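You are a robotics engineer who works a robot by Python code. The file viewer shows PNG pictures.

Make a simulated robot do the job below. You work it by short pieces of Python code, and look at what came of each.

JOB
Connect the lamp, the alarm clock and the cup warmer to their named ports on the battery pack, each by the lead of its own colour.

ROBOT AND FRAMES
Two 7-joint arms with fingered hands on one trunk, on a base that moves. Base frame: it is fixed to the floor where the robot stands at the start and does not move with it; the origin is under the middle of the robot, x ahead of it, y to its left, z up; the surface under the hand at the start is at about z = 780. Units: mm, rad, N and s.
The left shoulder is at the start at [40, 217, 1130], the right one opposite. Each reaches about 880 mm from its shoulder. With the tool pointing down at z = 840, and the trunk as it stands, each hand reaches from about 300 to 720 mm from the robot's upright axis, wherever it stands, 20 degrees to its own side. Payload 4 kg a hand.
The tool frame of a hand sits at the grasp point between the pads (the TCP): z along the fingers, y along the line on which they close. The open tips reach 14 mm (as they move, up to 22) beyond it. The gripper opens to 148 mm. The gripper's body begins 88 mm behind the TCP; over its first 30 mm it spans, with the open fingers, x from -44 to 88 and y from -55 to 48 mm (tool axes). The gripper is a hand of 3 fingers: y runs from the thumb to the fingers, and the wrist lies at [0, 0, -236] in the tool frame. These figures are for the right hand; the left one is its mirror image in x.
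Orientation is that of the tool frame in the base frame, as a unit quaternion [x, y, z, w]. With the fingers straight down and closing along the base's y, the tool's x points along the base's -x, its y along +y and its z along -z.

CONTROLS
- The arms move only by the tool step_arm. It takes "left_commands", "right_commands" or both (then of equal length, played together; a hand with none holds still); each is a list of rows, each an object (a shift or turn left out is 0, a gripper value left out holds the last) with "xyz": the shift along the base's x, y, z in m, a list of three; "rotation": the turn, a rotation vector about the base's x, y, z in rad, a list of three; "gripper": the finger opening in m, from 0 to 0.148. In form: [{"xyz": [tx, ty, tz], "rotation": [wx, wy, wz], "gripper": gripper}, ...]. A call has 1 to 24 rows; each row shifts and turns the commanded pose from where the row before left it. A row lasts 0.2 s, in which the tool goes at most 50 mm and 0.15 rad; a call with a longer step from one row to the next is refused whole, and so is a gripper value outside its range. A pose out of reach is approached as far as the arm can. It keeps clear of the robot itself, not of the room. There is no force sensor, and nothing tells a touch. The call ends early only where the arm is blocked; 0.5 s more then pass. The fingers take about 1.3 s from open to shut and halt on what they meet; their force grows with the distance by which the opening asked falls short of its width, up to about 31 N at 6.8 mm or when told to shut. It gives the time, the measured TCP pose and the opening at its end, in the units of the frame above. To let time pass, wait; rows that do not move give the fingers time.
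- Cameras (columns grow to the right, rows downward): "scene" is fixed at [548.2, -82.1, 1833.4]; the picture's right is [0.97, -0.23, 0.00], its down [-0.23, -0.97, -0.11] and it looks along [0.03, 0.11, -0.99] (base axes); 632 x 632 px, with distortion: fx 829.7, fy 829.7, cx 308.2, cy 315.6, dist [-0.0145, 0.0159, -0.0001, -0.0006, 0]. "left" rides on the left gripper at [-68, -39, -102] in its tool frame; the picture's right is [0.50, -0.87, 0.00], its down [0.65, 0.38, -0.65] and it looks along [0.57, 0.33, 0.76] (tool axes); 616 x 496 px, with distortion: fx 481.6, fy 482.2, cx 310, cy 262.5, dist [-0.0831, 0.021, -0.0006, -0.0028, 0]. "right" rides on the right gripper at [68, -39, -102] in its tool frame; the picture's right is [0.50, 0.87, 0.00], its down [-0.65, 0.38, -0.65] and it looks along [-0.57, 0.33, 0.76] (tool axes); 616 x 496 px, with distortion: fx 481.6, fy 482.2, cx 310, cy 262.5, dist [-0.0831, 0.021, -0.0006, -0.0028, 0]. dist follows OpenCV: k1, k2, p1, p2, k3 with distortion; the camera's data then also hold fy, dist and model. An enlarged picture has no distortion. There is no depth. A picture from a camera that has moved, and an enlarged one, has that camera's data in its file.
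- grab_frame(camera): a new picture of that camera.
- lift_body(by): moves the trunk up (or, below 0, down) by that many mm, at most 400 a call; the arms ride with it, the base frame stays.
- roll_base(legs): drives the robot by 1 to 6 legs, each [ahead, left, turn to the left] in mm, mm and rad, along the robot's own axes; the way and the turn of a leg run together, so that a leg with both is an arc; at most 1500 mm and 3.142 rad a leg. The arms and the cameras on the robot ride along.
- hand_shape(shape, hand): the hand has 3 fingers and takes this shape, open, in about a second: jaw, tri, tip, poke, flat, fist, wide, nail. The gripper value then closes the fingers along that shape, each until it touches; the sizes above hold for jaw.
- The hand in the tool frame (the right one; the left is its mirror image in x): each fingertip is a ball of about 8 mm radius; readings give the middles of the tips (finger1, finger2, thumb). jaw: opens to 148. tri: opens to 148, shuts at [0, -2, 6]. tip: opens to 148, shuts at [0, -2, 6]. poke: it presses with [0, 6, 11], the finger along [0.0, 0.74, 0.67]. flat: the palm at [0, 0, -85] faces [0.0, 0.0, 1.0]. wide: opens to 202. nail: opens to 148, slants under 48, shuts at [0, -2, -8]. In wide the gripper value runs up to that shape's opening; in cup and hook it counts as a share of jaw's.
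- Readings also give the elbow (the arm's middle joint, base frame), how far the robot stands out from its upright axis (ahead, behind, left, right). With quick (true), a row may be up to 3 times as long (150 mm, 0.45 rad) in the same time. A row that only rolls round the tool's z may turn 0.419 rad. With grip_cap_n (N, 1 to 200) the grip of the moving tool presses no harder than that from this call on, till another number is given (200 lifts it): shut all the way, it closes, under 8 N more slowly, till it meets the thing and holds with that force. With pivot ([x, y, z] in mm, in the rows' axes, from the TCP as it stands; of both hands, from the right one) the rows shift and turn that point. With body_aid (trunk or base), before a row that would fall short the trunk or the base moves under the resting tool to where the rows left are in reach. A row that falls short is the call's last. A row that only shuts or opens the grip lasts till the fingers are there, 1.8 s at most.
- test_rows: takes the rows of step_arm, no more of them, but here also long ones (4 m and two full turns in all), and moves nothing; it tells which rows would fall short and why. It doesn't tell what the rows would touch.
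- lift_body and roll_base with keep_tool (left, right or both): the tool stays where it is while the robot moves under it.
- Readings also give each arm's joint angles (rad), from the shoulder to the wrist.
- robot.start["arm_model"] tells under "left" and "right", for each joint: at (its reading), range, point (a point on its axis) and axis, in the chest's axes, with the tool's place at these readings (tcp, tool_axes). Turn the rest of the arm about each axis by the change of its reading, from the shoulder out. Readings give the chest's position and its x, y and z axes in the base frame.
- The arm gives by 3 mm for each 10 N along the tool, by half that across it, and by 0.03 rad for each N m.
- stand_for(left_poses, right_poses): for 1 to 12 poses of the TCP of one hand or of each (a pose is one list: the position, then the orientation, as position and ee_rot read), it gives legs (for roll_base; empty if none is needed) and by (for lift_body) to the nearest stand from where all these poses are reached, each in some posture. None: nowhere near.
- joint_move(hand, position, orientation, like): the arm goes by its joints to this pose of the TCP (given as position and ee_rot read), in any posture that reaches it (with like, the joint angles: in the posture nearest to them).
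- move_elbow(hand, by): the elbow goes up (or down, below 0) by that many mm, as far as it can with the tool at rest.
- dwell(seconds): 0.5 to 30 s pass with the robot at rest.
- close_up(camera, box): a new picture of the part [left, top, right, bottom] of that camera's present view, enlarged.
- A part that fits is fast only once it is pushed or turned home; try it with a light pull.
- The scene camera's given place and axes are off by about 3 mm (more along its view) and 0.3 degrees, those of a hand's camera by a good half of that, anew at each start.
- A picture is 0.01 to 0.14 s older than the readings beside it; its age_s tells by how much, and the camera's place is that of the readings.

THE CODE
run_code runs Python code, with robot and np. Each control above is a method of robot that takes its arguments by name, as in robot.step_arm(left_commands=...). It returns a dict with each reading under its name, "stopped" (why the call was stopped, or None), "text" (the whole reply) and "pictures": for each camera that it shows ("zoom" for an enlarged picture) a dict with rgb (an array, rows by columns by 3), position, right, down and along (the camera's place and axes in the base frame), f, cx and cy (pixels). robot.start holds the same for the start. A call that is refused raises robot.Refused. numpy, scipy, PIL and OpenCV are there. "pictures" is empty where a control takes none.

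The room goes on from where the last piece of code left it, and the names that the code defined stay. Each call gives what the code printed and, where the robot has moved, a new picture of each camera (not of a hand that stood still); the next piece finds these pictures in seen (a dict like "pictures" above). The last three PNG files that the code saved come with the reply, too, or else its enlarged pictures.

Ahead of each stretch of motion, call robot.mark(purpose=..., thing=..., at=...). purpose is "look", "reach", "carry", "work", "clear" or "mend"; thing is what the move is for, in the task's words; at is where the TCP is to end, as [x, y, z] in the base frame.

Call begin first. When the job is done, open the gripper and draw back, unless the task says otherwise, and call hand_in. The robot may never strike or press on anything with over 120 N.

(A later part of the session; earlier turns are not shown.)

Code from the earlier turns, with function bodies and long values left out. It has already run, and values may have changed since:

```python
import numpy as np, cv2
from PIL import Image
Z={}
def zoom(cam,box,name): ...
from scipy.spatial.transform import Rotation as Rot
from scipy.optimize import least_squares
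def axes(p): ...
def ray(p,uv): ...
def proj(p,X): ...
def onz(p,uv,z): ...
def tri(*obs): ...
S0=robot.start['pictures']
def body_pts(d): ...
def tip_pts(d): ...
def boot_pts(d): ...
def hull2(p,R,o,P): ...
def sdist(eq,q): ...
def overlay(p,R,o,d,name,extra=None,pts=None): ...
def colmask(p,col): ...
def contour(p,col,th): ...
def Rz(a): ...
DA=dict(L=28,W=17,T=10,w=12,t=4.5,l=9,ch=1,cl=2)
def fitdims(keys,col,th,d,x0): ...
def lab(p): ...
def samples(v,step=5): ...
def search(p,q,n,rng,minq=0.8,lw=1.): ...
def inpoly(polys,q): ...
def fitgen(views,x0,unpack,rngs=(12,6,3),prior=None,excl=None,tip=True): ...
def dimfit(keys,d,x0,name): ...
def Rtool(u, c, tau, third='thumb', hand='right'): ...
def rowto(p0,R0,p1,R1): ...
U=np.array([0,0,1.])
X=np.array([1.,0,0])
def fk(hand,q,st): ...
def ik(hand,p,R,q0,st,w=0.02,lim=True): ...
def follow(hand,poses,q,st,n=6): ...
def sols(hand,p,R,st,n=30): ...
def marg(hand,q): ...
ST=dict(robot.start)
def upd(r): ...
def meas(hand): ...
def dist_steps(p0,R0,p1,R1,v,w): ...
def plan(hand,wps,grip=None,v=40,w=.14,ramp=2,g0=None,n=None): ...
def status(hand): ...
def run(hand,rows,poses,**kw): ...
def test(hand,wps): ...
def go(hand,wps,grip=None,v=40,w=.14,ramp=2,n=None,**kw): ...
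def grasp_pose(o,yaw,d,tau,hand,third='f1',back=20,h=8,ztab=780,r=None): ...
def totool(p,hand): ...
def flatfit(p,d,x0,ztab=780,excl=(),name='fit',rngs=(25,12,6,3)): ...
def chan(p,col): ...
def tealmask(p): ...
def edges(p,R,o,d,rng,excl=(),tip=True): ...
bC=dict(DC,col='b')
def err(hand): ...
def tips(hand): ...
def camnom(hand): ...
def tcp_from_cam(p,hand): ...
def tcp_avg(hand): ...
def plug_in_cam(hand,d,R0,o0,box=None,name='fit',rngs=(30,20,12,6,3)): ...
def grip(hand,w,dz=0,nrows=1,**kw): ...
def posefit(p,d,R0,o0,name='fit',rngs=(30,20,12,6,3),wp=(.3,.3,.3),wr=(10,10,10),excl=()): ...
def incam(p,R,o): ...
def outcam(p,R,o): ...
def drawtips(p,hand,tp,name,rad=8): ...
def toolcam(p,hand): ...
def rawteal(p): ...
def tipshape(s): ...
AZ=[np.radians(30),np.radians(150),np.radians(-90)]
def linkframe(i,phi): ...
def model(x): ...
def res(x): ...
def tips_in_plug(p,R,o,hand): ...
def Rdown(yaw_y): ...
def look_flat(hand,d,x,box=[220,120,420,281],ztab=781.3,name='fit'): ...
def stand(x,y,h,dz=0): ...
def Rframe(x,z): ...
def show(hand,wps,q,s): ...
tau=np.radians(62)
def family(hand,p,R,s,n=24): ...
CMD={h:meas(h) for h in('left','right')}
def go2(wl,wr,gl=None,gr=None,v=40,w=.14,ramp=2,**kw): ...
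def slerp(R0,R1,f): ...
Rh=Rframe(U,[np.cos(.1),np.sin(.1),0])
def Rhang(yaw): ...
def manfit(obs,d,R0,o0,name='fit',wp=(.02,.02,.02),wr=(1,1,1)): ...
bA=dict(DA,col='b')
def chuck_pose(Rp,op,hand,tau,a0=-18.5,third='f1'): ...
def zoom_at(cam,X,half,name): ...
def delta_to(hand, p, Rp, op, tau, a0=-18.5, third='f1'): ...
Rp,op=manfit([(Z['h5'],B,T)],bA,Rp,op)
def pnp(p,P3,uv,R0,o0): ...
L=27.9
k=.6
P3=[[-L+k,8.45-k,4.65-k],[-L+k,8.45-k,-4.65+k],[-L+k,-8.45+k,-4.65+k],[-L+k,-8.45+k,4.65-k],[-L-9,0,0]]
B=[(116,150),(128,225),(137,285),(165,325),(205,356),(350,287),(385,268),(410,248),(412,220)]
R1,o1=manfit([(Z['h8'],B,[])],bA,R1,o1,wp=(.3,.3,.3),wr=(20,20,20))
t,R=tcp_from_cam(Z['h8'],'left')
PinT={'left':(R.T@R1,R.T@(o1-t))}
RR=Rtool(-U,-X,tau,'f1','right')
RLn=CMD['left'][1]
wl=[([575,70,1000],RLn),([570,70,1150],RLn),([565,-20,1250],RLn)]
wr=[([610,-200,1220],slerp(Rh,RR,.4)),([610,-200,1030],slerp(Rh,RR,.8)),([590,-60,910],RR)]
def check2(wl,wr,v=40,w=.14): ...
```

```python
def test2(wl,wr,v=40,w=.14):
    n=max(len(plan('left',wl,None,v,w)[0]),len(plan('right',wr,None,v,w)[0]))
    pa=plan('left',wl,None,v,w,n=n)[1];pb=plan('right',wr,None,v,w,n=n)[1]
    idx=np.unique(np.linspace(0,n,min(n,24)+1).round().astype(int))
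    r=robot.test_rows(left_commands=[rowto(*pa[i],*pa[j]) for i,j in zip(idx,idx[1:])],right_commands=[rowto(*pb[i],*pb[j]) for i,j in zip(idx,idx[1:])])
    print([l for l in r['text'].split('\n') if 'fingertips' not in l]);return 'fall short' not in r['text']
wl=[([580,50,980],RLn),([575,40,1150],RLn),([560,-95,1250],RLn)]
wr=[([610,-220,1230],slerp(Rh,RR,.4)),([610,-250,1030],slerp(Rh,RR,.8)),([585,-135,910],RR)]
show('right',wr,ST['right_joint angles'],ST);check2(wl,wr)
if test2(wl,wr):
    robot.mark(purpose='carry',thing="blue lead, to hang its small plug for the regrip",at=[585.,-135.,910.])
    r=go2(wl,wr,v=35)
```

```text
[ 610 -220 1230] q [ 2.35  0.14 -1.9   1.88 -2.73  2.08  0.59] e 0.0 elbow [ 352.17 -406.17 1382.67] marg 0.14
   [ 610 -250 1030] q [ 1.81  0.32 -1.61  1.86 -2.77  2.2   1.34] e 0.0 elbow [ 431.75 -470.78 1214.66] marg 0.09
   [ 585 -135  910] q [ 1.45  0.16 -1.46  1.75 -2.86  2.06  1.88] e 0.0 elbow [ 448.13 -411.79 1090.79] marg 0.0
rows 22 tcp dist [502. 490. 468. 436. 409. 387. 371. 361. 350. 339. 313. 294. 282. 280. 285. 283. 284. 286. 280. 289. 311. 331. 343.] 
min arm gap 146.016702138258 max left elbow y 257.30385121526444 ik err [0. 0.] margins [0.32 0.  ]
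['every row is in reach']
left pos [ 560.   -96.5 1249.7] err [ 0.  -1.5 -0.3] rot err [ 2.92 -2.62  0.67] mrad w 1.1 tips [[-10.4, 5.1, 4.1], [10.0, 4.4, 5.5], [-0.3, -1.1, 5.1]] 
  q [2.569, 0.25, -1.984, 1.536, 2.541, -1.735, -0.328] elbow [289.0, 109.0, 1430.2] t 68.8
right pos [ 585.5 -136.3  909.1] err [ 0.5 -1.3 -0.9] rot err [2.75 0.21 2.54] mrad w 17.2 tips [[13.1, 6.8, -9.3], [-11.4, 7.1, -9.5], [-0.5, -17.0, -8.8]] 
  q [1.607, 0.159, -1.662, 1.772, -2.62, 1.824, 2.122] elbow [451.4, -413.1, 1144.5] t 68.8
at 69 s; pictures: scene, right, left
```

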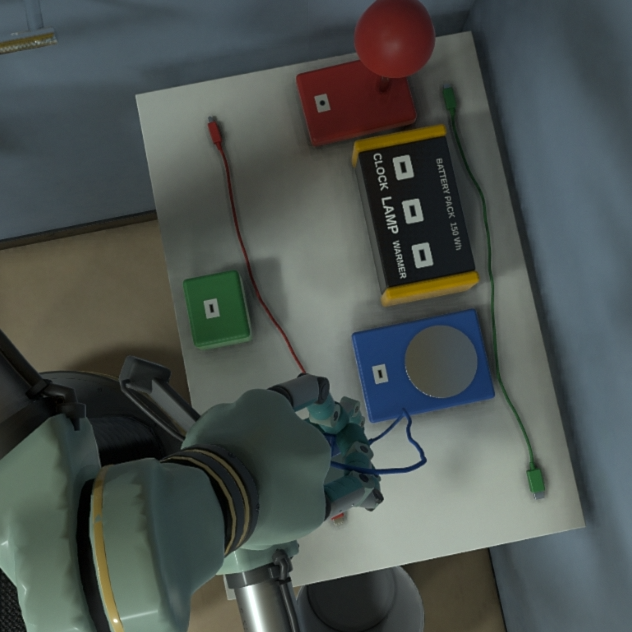

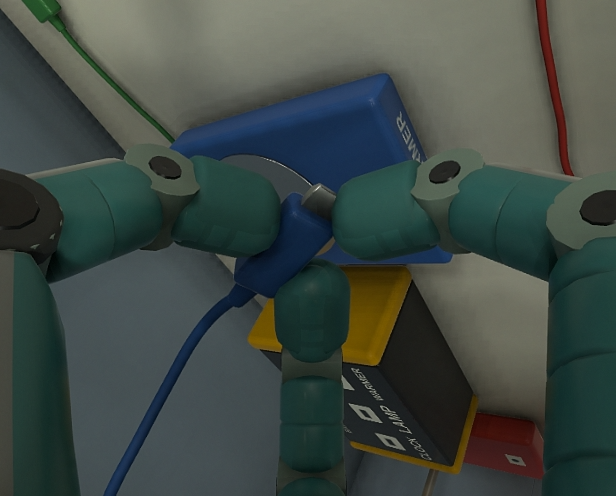

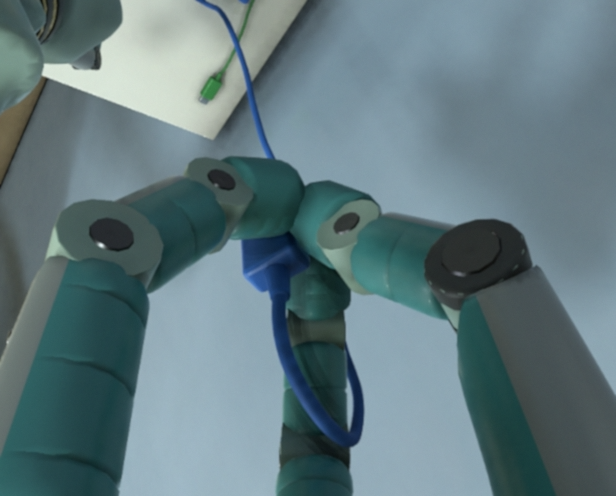

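```python
robot.mark(purpose='reach',thing="blue lead's small plug",at=[625.,-125.,880.])
r=upd(robot.hand_shape(shape='jaw',hand='right'))
r=upd(robot.dwell(seconds=5));status('right');status('left')
```

```text
right pos [ 585.3 -135.1  909.2] err [ 0.3 -0.1 -0.8] rot err [ 0.88 -0.29  2.07] mrad w 147.9 tips [[70.0, 41.1, 5.9], [-70.7, 41.2, 5.5], [0.6, -82.8, 5.8]] 
  q [1.607, 0.155, -1.662, 1.768, -2.62, 1.824, 2.122] elbow [452.1, -413.4, 1147.4] t 74.8
left pos [ 560.   -96.5 1249.6] err [ 0.  -1.5 -0.4] rot err [ 2.92 -2.62  0.67] mrad w 1.1 tips [[-10.4, 5.1, 4.1], [10.0, 4.4, 5.5], [-0.3, -1.1, 5.1]] 
  q [2.569, 0.25, -1.986, 1.536, 2.541, -1.735, -0.328] elbow [289.0, 109.0, 1430.2] t 74.8
at 75 s; pictures: scene, right
```

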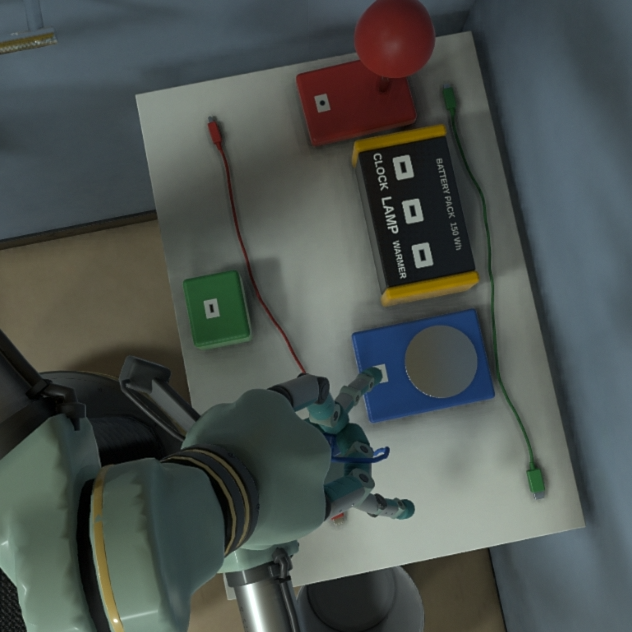

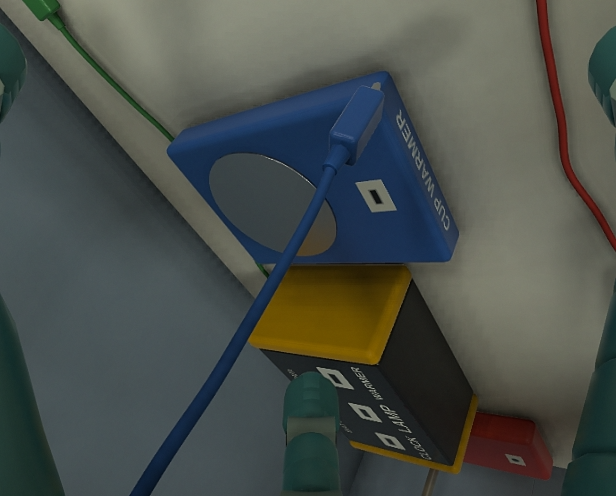

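```python
zoom('right',[295,70,415,167+10],'k1')
zoom('right',[340,167,412,225],'Rwarm')
zoom('right',[305,355,425,452+5],'Rpack')
p=robot.close_up(camera='right',box=[480,430,550,486])['pictures']['zoom'];Z['Rlamp']=p
```

```text
k1 (500, 616, 3) {'position': array([ 503.9, -202. ,  981. ]), 'right': array([-0.77,  0.5 , -0.41]), 'down': array([0.03, 0.66, 0.76]), 'along': array([ 0.64,  0.57, -0.51]), 'f': 2190.3, 'cx': 98.2, 'cy': 889.7, 'age_s': 0.024}
Rwarm (500, 616, 3) {'position': array([ 503.9, -202. ,  981. ]), 'right': array([-0.77,  0.5 , -0.41]), 'down': array([0.03, 0.66, 0.76]), 'along': array([ 0.64,  0.57, -0.51]), 'f': 4066.8, 'cx': -253.6, 'cy': 814.3, 'age_s': 0.024}
Rpack (500, 616, 3) {'position': array([ 503.9, -202. ,  981. ]), 'right': array([-0.77,  0.5 , -0.41]), 'down': array([0.03, 0.66, 0.76]), 'along': array([ 0.64,  0.57, -0.51]), 'f': 2283.3, 'cx': 40.6, 'cy': -439.4, 'age_s': 0.024}
at 75 s; pictures: k1.png, Rwarm.png, Rpack.png
```

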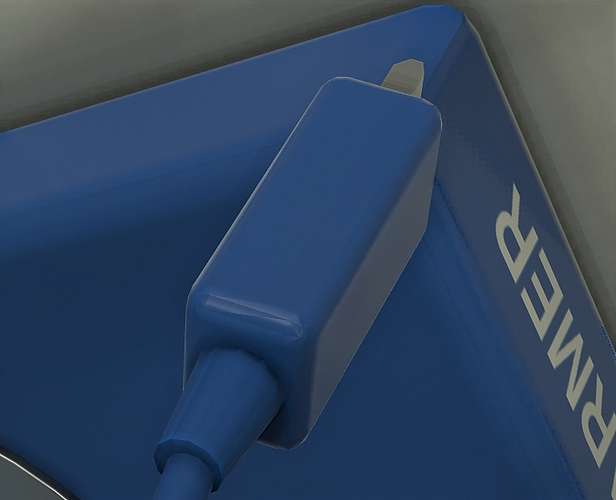

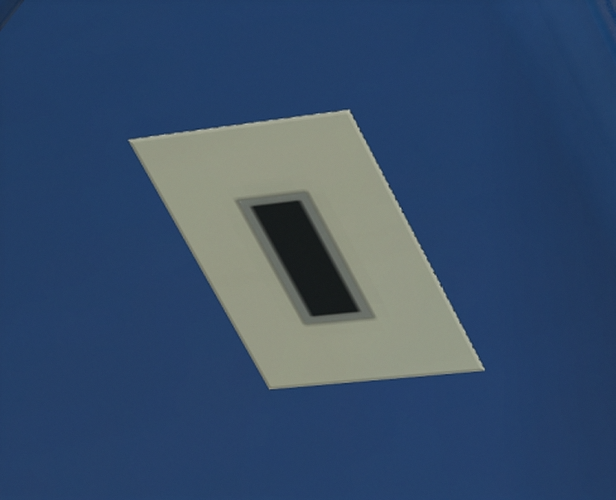

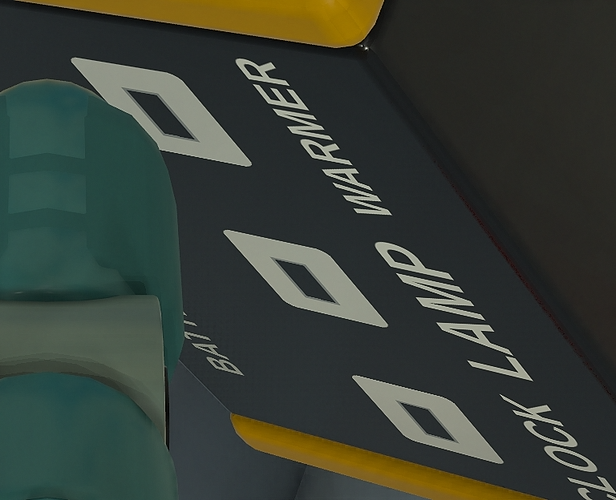

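```python
B=[(345,78),(400,92),(425,101),(442,130),(434,190),(428,228),(390,296),(340,382),(308,435),(280,447),(184,380),(186,320),(196,280),(240,215),(290,136),(320,89)]
T=[(393,66),(415,60),(424,70),(422,90),(383,83)]
Rp,op=manfit([(Z['k1'],B,T)],bC,Rhang(np.radians(150)),[605,-125,860])
print('width dir',Rp[:,1],np.degrees(np.arctan2(Rp[1,1],Rp[0,1])))
t,R=tcp_from_cam(Z['k1'],'right');print('thumb dir',-R[:,1],np.degrees(np.arctan2(-R[1,1],-R[0,1])))
```

```text
o [ 595.16 -131.8   840.56] axis [-0.04 -0.01 -1.  ] c [-0.87  0.5   0.03] yaw c deg 149.9 rms 1.94 sd [1.26 0.87 0.36 1.7  0.59 1.26]
width dir [-0.5  -0.87  0.02] -120.01522349933796
thumb dir [ 0.44 -0.86  0.23] -62.82299919500965
at 75 s; pictures: fit.png
```

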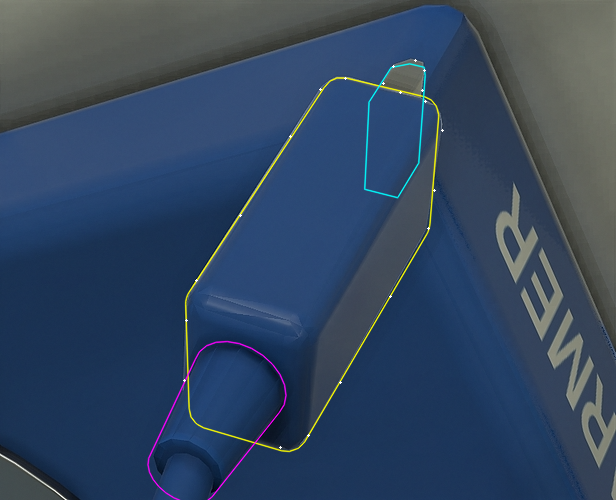

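```python
zoom('left',[215,205,365,326],'h10')
Image.fromarray(np.hstack([Z['h8']['rgb'],Z['h10']['rgb']])).save('cmp.png')
from scipy.optimize import minimize
def radii(W,T,th,x,y,rho=6.5):
    out=[]
    for a in np.radians([-90,30,150]):
        r=np.arange(30,-8,-.02);P=np.c_[r*np.cos(a)-x,r*np.sin(a)-y]@Rz(th)[:2,:2]
        d=np.linalg.norm(np.maximum(abs(P)-[W/2,T/2],0),axis=1);k=np.nonzero(d<rho)[0]
        out.append(r[k[0]] if len(k) else -8)
    return np.array(out)
for W_ in(12.9,16.9):
    for th in(0,5,10,15,20,25,30):
        f=minimize(lambda v:np.ptp(radii(W_,9.3,np.radians(th),*v)),[0.3,0.3],method='Nelder-Mead',options=dict(initial_simplex=[[0,0],[2,0],[0,2]]))
        print(W_,th,f.x,radii(W_,9.3,np.radians(th),*f.x))
```

```text
h10 (500, 616, 3) {'position': array([ 466.6,  -45.7, 1322. ]), 'right': array([0.67, 0.58, 0.46]), 'down': array([ 0.1 , -0.69,  0.72]), 'along': array([ 0.73, -0.43, -0.52]), 'f': 1971.6, 'cx': 389.9, 'cy': 237.9, 'age_s': 0.028}
12.9 0 [ 0.01 -2.12] [13.26 13.26 13.26]
12.9 5 [-0.06 -2.05] [13.22 13.22 13.24]
12.9 10 [-0.05 -1.84] [13.14 13.14 13.16]
12.9 15 [ 0.04 -1.49] [13.04 13.04 13.04]
12.9 20 [ 0.16 -1.02] [12.94 12.94 12.94]
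12.9 25 [ 0.12 -0.54] [12.88 12.88 12.88]
12.9 30 [-0.06 -0.04] [12.86 12.86 12.86]
16.9 0 [-0.   -2.93] [14.06 14.06 14.06]
16.9 5 [-0.63 -2.86] [13.98 13.96 13.96]
16.9 10 [-1.21 -2.59] [13.68 13.68 13.68]
16.9 15 [-1.53 -2.19] [13.32 13.32 13.32]
16.9 20 [-1.57 -1.78] [13.06 13.06 13.06]
16.9 25 [-1.65 -1.39] [12.92 12.92 12.92]
16.9 30 [-1.79 -1.02] [12.86 12.88 12.88]
at 75 s; pictures: h10.png, cmp.png
```

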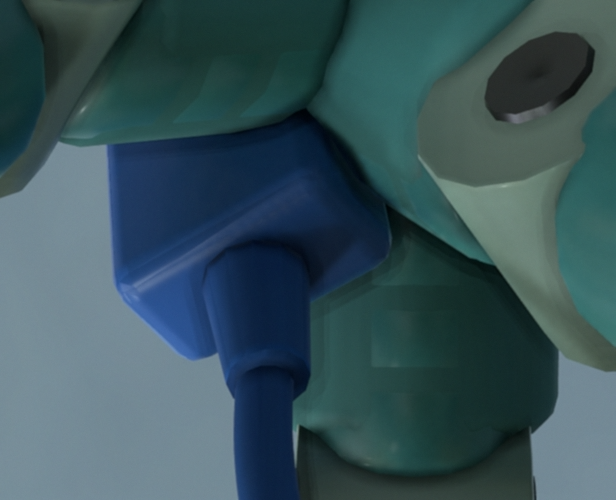

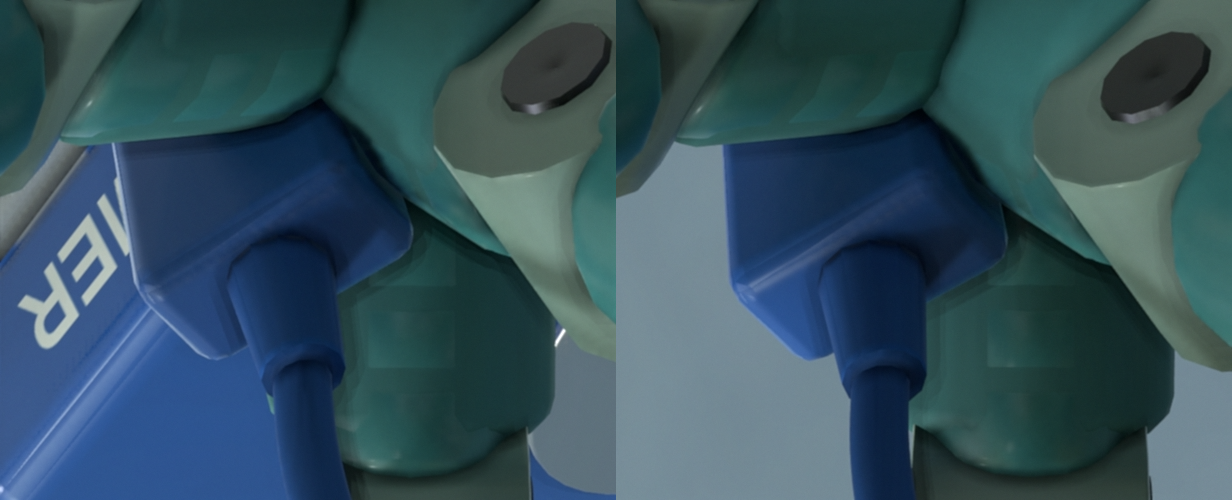

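```python
def chuck2(Rp,op,hand,tau,a0,cdir,finger=2,third='f1'):
    # lean so that the given finger faces the plug's side whose normal is cdir
    u=Rp[:,0];az=[AZ[0],AZ[1],AZ[2]] if hand=='right' else [np.pi-AZ[0],np.pi-AZ[1],AZ[2]]
    e=np.array([np.cos(az[finger]),np.sin(az[finger]),0]);best=None
    for a in np.radians(np.arange(0,360,.5)):
        c=Rot.from_rotvec(u*a).apply(cdir);R=Rtool(u,c,tau,third,hand);f=R@e;f=f-u*(f@u);s=f@cdir/np.linalg.norm(f)
        if best is None or s>best[0]:best=(s,R)
    R=best[1];return op+a0*u+1.5*cdir-6*R[:,2],R
tau=np.radians(63)
pg,Rg=chuck2(Rp,op,'right',tau,-21,-Rp[:,2]);print(pg,Rg[:,2])
show('right',[(pg,Rg)],ST['right_joint angles'],ST)
if test('right',[(pg,Rg)]):
    r=go('right',[(pg-18*Rg[:,2],Rg)],grip=50,n=9)
    z=zoom_at('right',op-12*Rp[:,0],90,'k2');overlay(z,Rp,op,bC,'fit')
```

```text
[ 595.22 -133.88  866.94] [ 0.35  0.24 -0.91]
   [ 595.22 -133.88  866.94] q [ 1.49  0.29 -1.63  1.7  -2.4   1.43  1.56] e 0.0 elbow [ 441.64 -459.8  1103.18] marg 0.46
every row is in reach
right pos [ 589.4 -139.1  883. ] err [ 0.39 -0.86 -0.26] rot err [-0.43 -1.65 -1.  ] mrad w 50.1 tips [[27.0, 15.6, 6.1], [-26.7, 15.2, 4.4], [-0.7, -33.0, 4.9]] 
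  q [1.52, 0.307, -1.614, 1.765, -2.407, 1.477, 1.578] elbow [444.9, -466.3, 1117.8] t 77.3
at 77 s; pictures: scene, right, k2.png, fit.png
```

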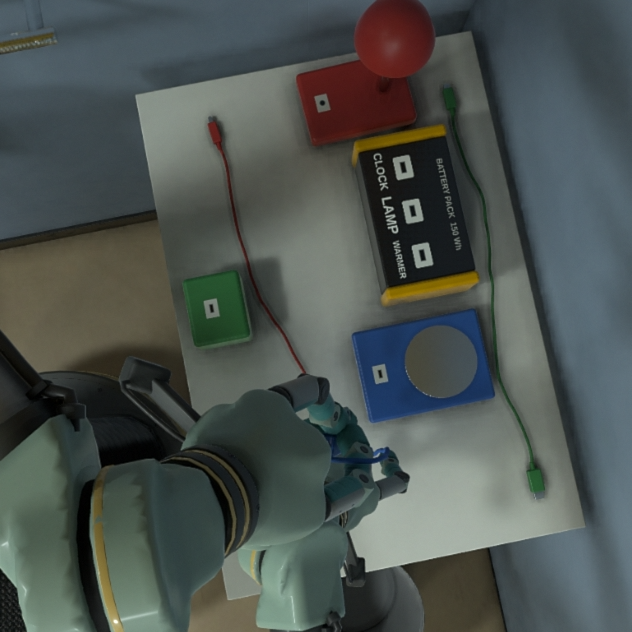

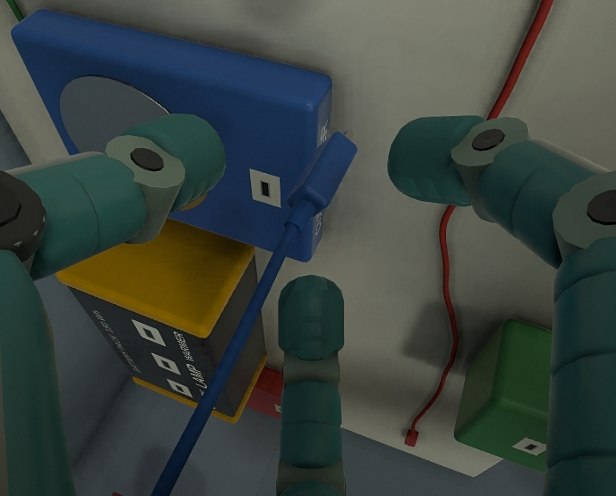

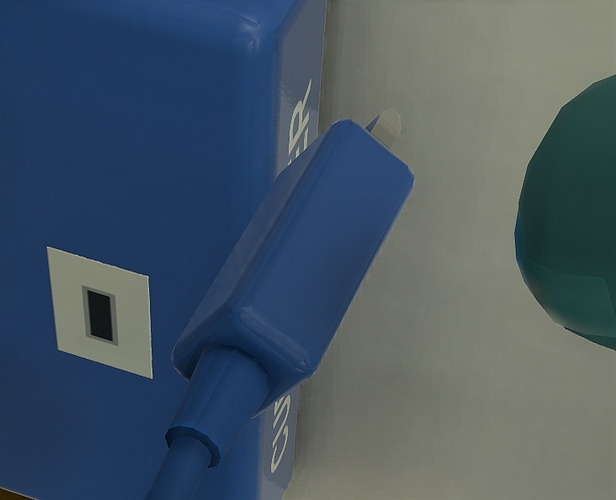

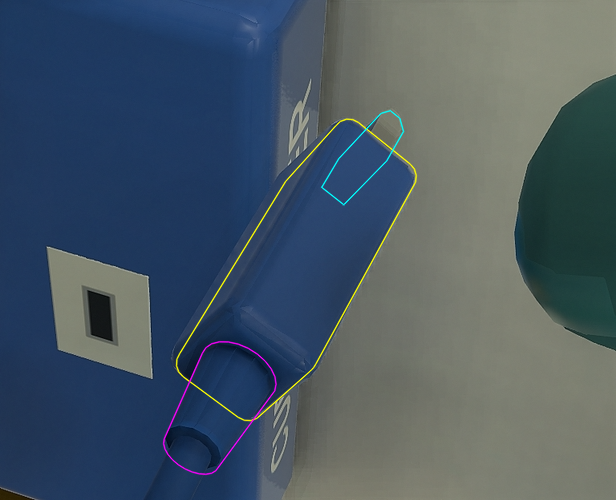

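```python
r=go('right',[(pg,Rg)],grip=26,v=8,ramp=1)
z=zoom_at('right',op-12*Rp[:,0],110,'k3');overlay(z,Rp,op,bC,'fit')
print(tips_in_plug(z,Rp,op,'right'))
r=grip('right',0,grip_cap_n=10)
r=upd(robot.dwell(seconds=.5));status('right')
z=zoom_at('right',op-12*Rp[:,0],110,'k4')
```

```text
right pos [ 594.9 -134.3  867.6] err [-0.32 -0.42  0.66] rot err [-2.1  -2.66 -1.43] mrad w 28.3 tips [[15.7, 9.6, 5.2], [-16.6, 10.5, 4.5], [0.6, -20.2, 5.1]] 
  q [1.491, 0.291, -1.623, 1.724, -2.423, 1.45, 1.571] elbow [441.5, -461.8, 1102.7] t 78.7
[[-12.62  14.43   5.16]
 [-25.74 -14.83   9.25]
 [-25.52   0.59 -22.38]]
right pos [ 594.9 -134.3  867.8] err [-0.32 -0.42  0.86] rot err [-1.67 -2.64 -3.1 ] mrad w 9.6 tips [[9.1, 6.5, 5.2], [-10.4, 6.0, 6.6], [0.5, -11.6, 5.6]] 
  q [1.491, 0.291, -1.623, 1.724, -2.423, 1.45, 1.571] elbow [441.5, -461.8, 1102.7] t 80.5
right pos [ 594.9 -134.3  867.7] err [-0.32 -0.42  0.76] rot err [-1.67 -2.64 -3.1 ] mrad w 11.1 tips [[9.1, 6.5, 5.2], [-9.8, 6.6, 4.6], [0.3, -12.1, 4.8]] 
  q [1.491, 0.291, -1.623, 1.724, -2.423, 1.45, 1.571] elbow [441.5, -461.8, 1102.7] t 81.0
at 81 s; pictures: scene, right, k3.png, fit.png, k4.png
```

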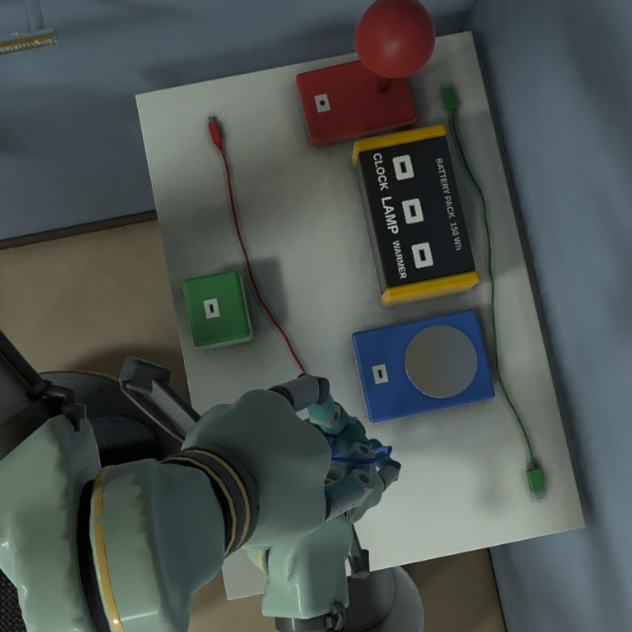

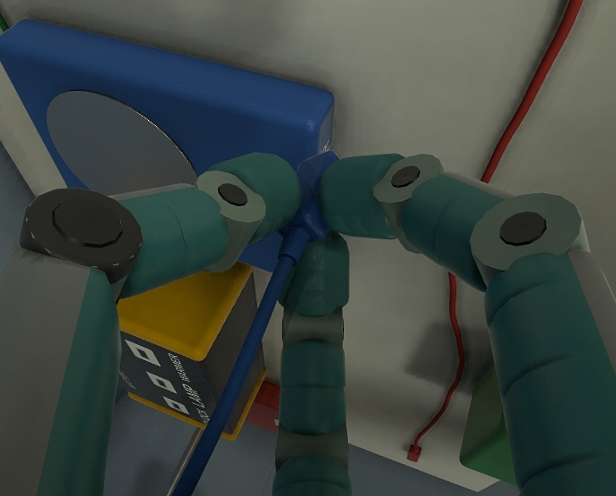

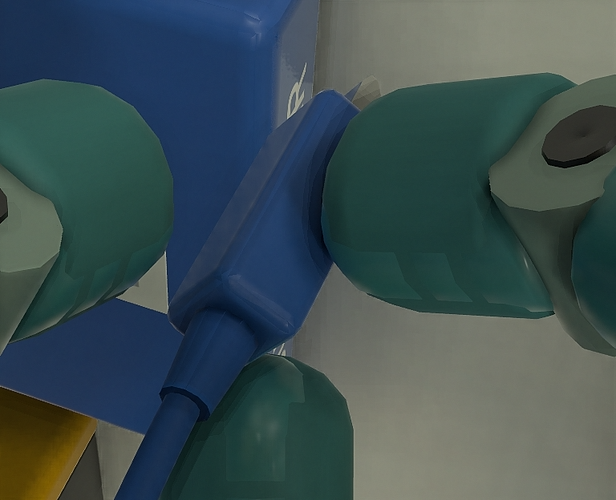

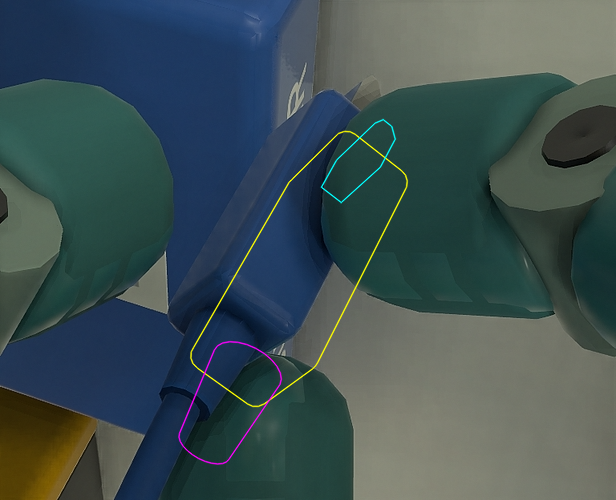

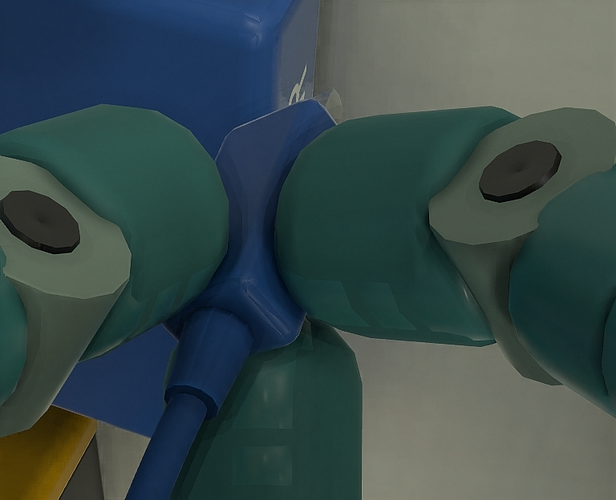

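```python
def bright(name,g=.65,scale=1.6):
    a=(255*(Z[name]['rgb']/255.)**g).astype(np.uint8);a=cv2.resize(a,None,fx=scale,fy=scale,interpolation=cv2.INTER_CUBIC)
    for x in range(0,Z[name]['rgb'].shape[1],50):
        cv2.line(a,(int(x*scale),0),(int(x*scale),8),(255,255,0),1);cv2.putText(a,str(x),(int(x*scale)+2,20),0,.4,(255,255,0),1)
    for y in range(50,Z[name]['rgb'].shape[0],50):
        cv2.line(a,(0,int(y*scale)),(8,int(y*scale)),(255,255,0),1);cv2.putText(a,str(y),(10,int(y*scale)+4),0,.4,(255,255,0),1)
    Image.fromarray(a).save(name+'.png')
zoom('right',[235,135,400,268],'k5')
B=[(232,128),(270,113),(305,100),(325,106),(337,121),(220,150),(215,175),(165,325),(255,352),(290,343),(300,330),(306,318)]
T=[(333,90),(342,103),(341,118),(327,100)]
for yw in(150,120):
    R2,o2=manfit([(Z['k4'],B,T)],bC,Rhang(np.radians(yw)),op+[3,0,0],name='fit%d'%yw)
```

```text
k5 (500, 616, 3) {'position': array([ 567.6, -234.9,  941.1]), 'right': array([-0.93, -0.  , -0.36]), 'down': array([-0.29,  0.58,  0.76]), 'along': array([ 0.21,  0.82, -0.54]), 'f': 1783.6, 'cx': 279.0, 'cy': 477.9, 'age_s': 0.027}
o [ 601.85 -134.21  839.61] axis [ 0.09  0.03 -1.  ] c [-0.58  0.81 -0.03] yaw c deg 125.7 rms 2.38 sd [0.79 0.73 0.15 2.03 1.08 1.45]
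o [ 601.85 -134.22  839.61] axis [ 0.09  0.03 -1.  ] c [-0.58  0.81 -0.03] yaw c deg 125.6 rms 2.38 sd [0.79 0.57 0.48 2.03 1.36 1.16]
at 81 s; pictures: k5.png, fit150.png, fit120.png
```

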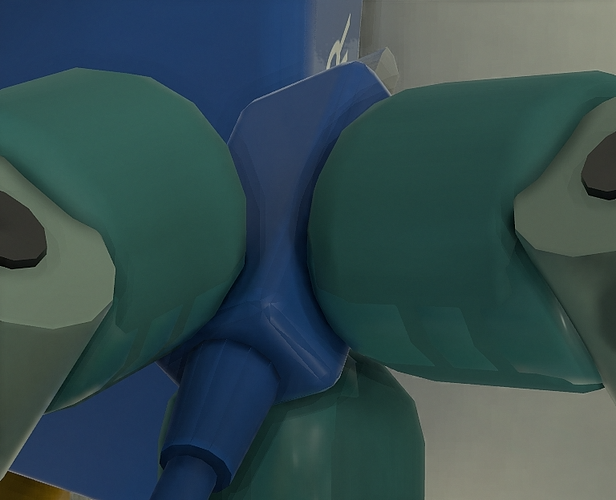

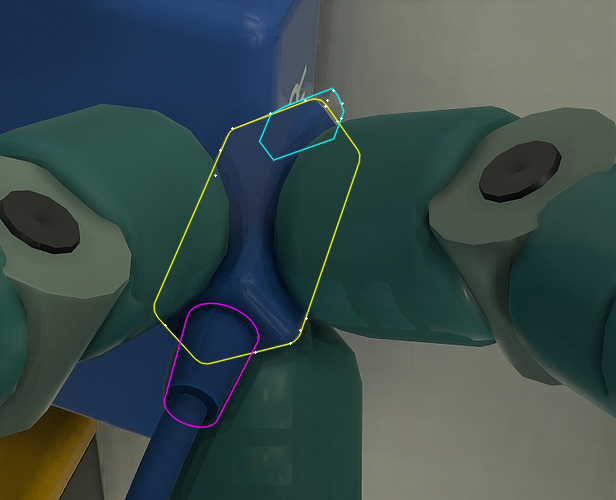

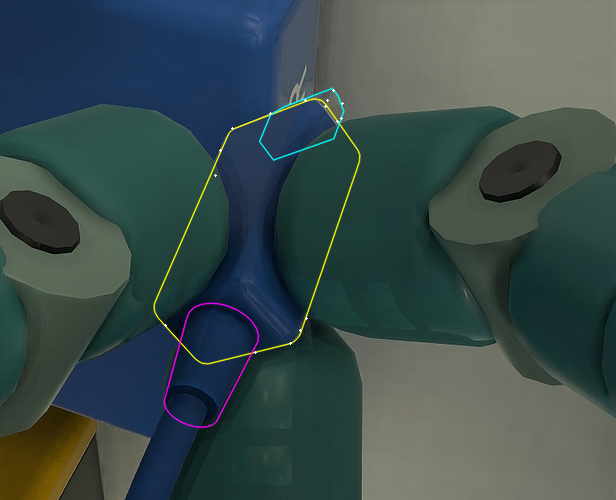

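```python
def to_tool(p,hand,R,o):
    t,Rt=tcp_from_cam(p,hand);return Rt.T@R,Rt.T@(o-t)
def from_tool(p,hand,PT):
    t,Rt=tcp_from_cam(p,hand);return Rt@PT[0],Rt@PT[1]+t
PinT['right']=to_tool(Z['k4'],'right',R2,o2);print('right',PinT['right'],tips_in_plug(Z['k4'],R2,o2,'right'))
zoom('left',[215,205,365,326],'h11')
Image.fromarray(np.hstack([Z['h10']['rgb'],Z['h11']['rgb']])).save('cmp.png');status('left')
# socket centres from all views so far
obsS=dict(WARMER=[(Z['b'],(323.5,450)),(Z['i'],(171,269)),(Z['Lpack'],(209.5,379)),(Z['Rpack'],(160,115))],
 LAMP=[(Z['b'],(291.5,303)),(Z['i'],(274.5,307)),(Z['Lpack'],(419.5,119)),(Z['Rpack'],(305,281))],
 CLOCK=[(Z['b'],(260,157.5)),(Z['i'],(370,342)),(Z['Rpack'],(427,421.5))],
 warmer=[(Z['g'],(241.5,324)),(Z['l'],(340,219)),(Z['Lwarm'],(318.5,245)),(Z['Rwarm'],(305.5,258))],
 clock=[(Z['f'],(263,305.5)),(Z['k'],(319.5,325.5)),(Z['Lclock'],(307.5,240.5))],
 lamp=[(Z['h'],(224.5,348.5)),(S0['right'],(531,385)),(Z['Llamp'],(322.5,263))])
SOCK={}
for k,v in obsS.items():
    SOCK[k],e=tri(*v);print(k,SOCK[k],e)
def plate(p,uvs,z):
    P=np.array([onz(p,uv,z) for uv in uvs]);e=np.roll(P,-1,0)-P
    print(np.linalg.norm(e,axis=1),np.degrees(np.arctan2(e[:,1],e[:,0])),P.mean(0))
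plate(Z['g'],[(192,280),(268,264),(291,369),(215,384)],804)
plate(Z['Rwarm'],[(129,140),(349,110),(485,370),(270,389)],804)
plate(Z['Rwarm'],[(235,199),(306,190),(376,318),(305,325)],804)
plate(Z['Rwarm'],[(251,206),(300,200),(360,311),(312,316)],804)
plate(Z['f'],[(212,257),(294,242),(315,354),(232,370)],839)
plate(Z['Lclock'],[(180,224),(390,132),(434,257),(228,343)],839)
plate(Z['o'],[(225,269),(313,253),(352,433),(264,450)],854.5)
plate(Z['o'],[(236,277),(306,265),(341,425),(271,439)],854.5)
plate(Z['h'],[(176,310),(248,293),(273,389),(200,406)],804)
```

```text
right (array([[ 0.31,  0.84, -0.44],
       [ 0.13,  0.42,  0.9 ],
       [ 0.94, -0.34,  0.02]]), array([ 7.79,  0.81, 26.06])) [[-18.46  10.56   4.11]
 [-24.89  -5.07  12.59]
 [-24.06  -4.59  -8.65]]
h11 (500, 616, 3) {'position': array([ 466.6,  -46.1, 1322.1]), 'right': array([0.67, 0.58, 0.46]), 'down': array([ 0.1 , -0.69,  0.72]), 'along': array([ 0.73, -0.43, -0.52]), 'f': 1971.6, 'cx': 389.9, 'cy': 237.9, 'age_s': 0.031}
left pos [ 560.   -96.8 1249.7] err [ 0.  -1.8 -0.3] rot err [ 2.92 -2.62  0.67] mrad w 1.1 tips [[-10.4, 5.1, 4.1], [10.0, 4.4, 5.5], [-0.3, -1.1, 5.1]] 
  q [2.571, 0.25, -1.986, 1.536, 2.541, -1.735, -0.328] elbow [289.0, 109.0, 1430.2] t 81.0
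WARMER [722.73  67.08 855.  ] [0.92 0.82 1.34 0.87]
LAMP [724.11 122.09 855.36] [1.07 0.89 1.35 1.08]
CLOCK [725.67 177.43 854.78] [1.35 0.54 0.84]
warmer [644.92 -58.68 805.03] [0.31 0.97 2.06 1.22]
clock [461.04  62.59 840.18] [1.34 1.92 1.44]
lamp [653.39 295.99 804.47] [1.5  1.69 1.44]
[16.06 22.08 15.98 21.87] [ -1.24 -91.31 178.02  88.9 ] [645.1  -58.99 804.  ]
[16.22 22.3  16.25 22.3 ] [178.59  88.74  -1.4  -91.34] [643.91 -58.65 804.  ]
[ 5.29 11.18  5.34 11.15] [178.81  89.09  -1.44 -91.18] [644.19 -58.41 804.  ]
[3.65 9.71 3.61 9.72] [178.65  88.69  -1.18 -91.12] [644.18 -58.41 804.  ]
[15.92 21.99 16.1  22.14] [ -2.62 -91.88 177.91  87.65] [462.25  63.12 839.  ]
[22.08 16.13 22.06 15.94] [-91.8  178.32  87.71  -1.6 ] [460.83  61.2  839.  ]
[ 7.02 14.74  7.03 14.81] [ -2.53 -91.93 178.09  88.05] [726.76 176.72 854.5 ]
[ 5.57 13.11  5.6  13.26] [ -3.13 -91.81 178.47  88.08] [726.76 176.7  854.5 ]
[15.91 21.99 16.08 21.93] [   0.67  -89.15 -179.55   90.4 ] [654.84 296.17 804.  ]
at 81 s; pictures: h11.png, cmp.png
```

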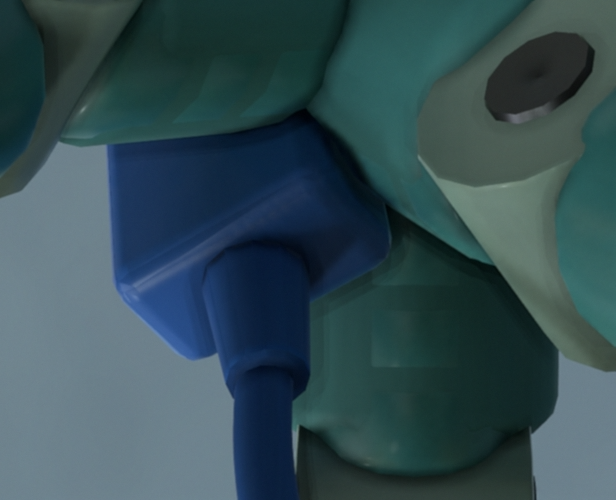

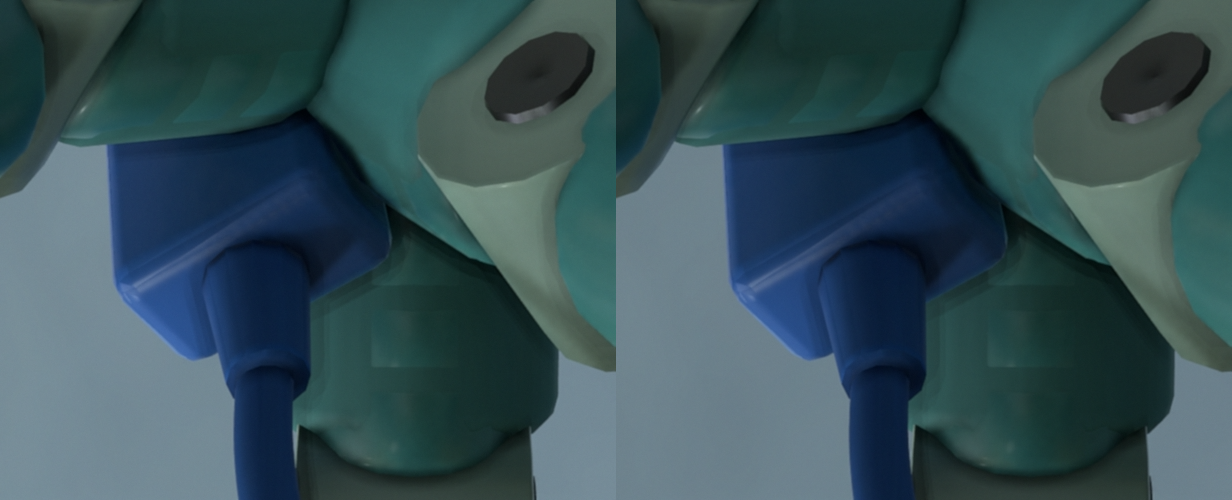

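```python
Ri,oi=from_tool(Z['h11'],'left',PinT['left'])
R1,o1=pnp(Z['h11'],P3,np.array([(122,292),(196,356),(385,245),(314,176),(267,388)]),Ri,oi)
B=[(107,150),(111,220),(114,280),(140,316),(185,355),(315,299),(350,279),(380,262),(390,235),(387,210)]
R1,o1=manfit([(Z['h11'],B,[])],bA,R1,o1,wp=(.3,.3,.3),wr=(20,20,20))
PinT['left']=to_tool(Z['h11'],'left',R1,o1);print(PinT['left'])
YAW=dict(WARMER=88.1,LAMP=88.1,CLOCK=88.1,warmer=88.8,clock=88.,lamp=90.4)
def sock_R(name,near):
    c=[Rhang(np.radians(YAW[name]+s)) for s in(90,-90)];return min(c,key=lambda R:Rot.from_matrix(R@near.T).magnitude())
def insert_pose(hand,name,d,hover,Rs=None):
    Rt,ot=PinT[hand]
    if Rs is None: Rs=sock_R(name,CMD[hand][1]@Rt)
    R=Rs@Rt.T;return SOCK[name]+[0,0,d['l']+hover]-R@ot,R
pL,RLi=insert_pose('left','WARMER',DA,15);print(pL,RLi)
wl=[([680,60,1050],slerp(CMD['left'][1],RLi,.7)),(pL,RLi)]
Rob=Rz(np.radians(-28))@CMD['right'][1];pob=np.array([655,-115,912.])
wr=[(pob,Rob)]
c,A=camnom('right');cam=dict(seen['right'],position=pob+Rob@c,right=Rob@A[0],down=Rob@A[1],along=Rob@A[2]);print('port pixel',proj(cam,SOCK['WARMER']),cam['position'])
show('left',wl,ST['left_joint angles'],ST);show('right',wr,ST['right_joint angles'],ST);check2(wl,wr);test2(wl,wr)
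```

```text
pnp rms 2.2031446521786933
o [ 563.42 -104.88 1227.67] axis [ 0.34  0.12 -0.93] c [-0.89  0.36 -0.28] yaw c deg 158.2 rms 0.73 sd [0.49 0.6  0.78 3.34 2.38 1.78]
(array([[-0.15,  0.04, -0.99],
       [ 0.07,  1.  ,  0.03],
       [ 0.99, -0.06, -0.15]]), array([-2.46, 12.91, 19.47]))
[723.05  78.62 899.36] [[ 0.99 -0.06  0.15]
 [-0.07 -1.    0.06]
 [ 0.15 -0.07 -0.99]]
port pixel [[377.57 366.4 ]] [ 582.56 -190.56  986.78]
   [ 680   60 1050] q [ 2.09  0.46 -2.09  1.27  2.33 -1.59 -0.57] e 0.0 elbow [ 384.46  187.92 1289.18] marg 0.47
   [723.05  78.62 899.36] q [ 1.75  0.38 -2.08  0.92  2.28 -1.46 -0.74] e 0.0 elbow [ 429.29  158.25 1183.8 ] marg 0.49
   [ 655. -115.  912.] q [ 1.57  0.08 -1.61  1.37 -2.46  1.64  1.81] e 0.0 elbow [ 450.73 -385.56 1135.06] marg 0.4
rows 13 tcp dist [387. 376. 356. 328. 302. 280. 262. 250. 243. 223. 209. 203. 204. 206.] 
min arm gap 181.69718420231888 max left elbow y 187.83810084264047 ik err [0. 0.] margins [0.32 0.4 ]
['every row is in reach']
at 81 s; pictures: scene, fit.png
```

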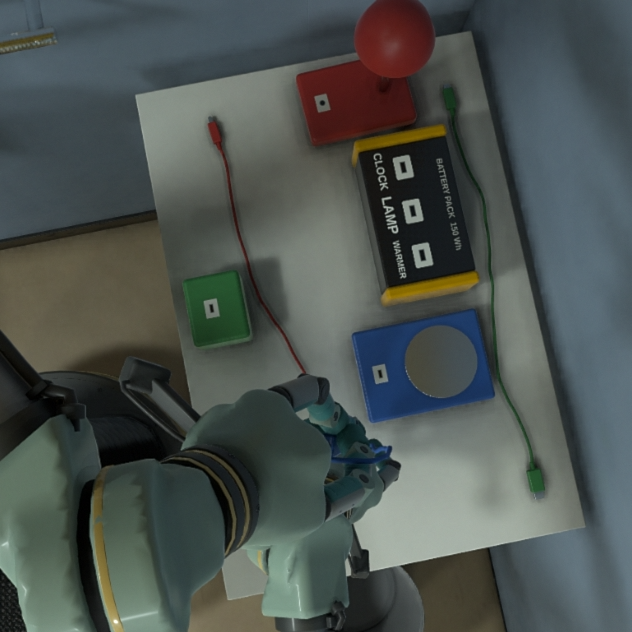

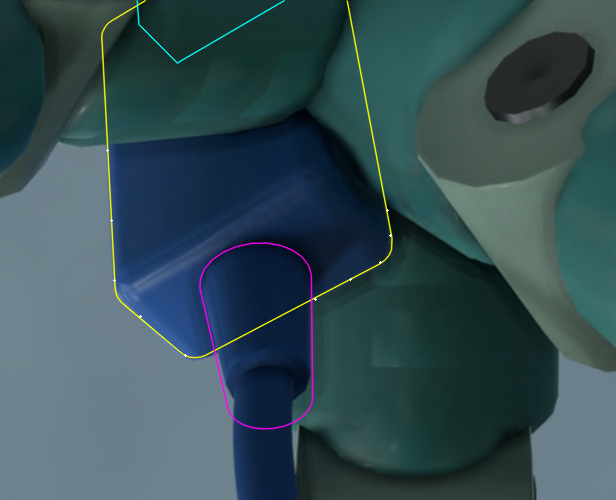

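```python
robot.mark(purpose='carry',thing="blue lead's large plug to the WARMER port",at=[float(a) for a in pL-[0,0,24]])
r=go2(wl,wr,v=32)
z=zoom_at('right',SOCK['WARMER']+[0,10,15],60,'m1');overlay(z,*from_tool(robot.grab_frame(camera='left')['pictures']['left'],'left',PinT['left']),bA,'fit')
```

```text
left pos [722.   77.  899.3] err [-1.05 -1.62 -0.06] rot err [-1.37 -1.06 -3.31] mrad w 1.1 tips [[-10.4, 5.1, 4.1], [10.0, 4.4, 5.5], [-0.2, -0.5, 3.4]] 
  q [1.782, 0.405, -2.086, 0.988, 2.264, -1.449, -0.705] elbow [424.6, 164.7, 1189.5] t 84.8
right pos [ 655.4 -116.8  911.9] err [ 0.4 -1.8 -0.1] rot err [-5.34 -3.2  -2.18] mrad w 10.4 tips [[8.7, 4.8, 5.7], [-11.5, 5.9, 5.6], [0.3, -12.1, 4.8]] 
  q [1.597, 0.091, -1.623, 1.408, -2.45, 1.646, 1.838] elbow [450.0, -388.3, 1140.8] t 84.8
at 85 s; pictures: scene, right, left, m1.png, fit.png
```

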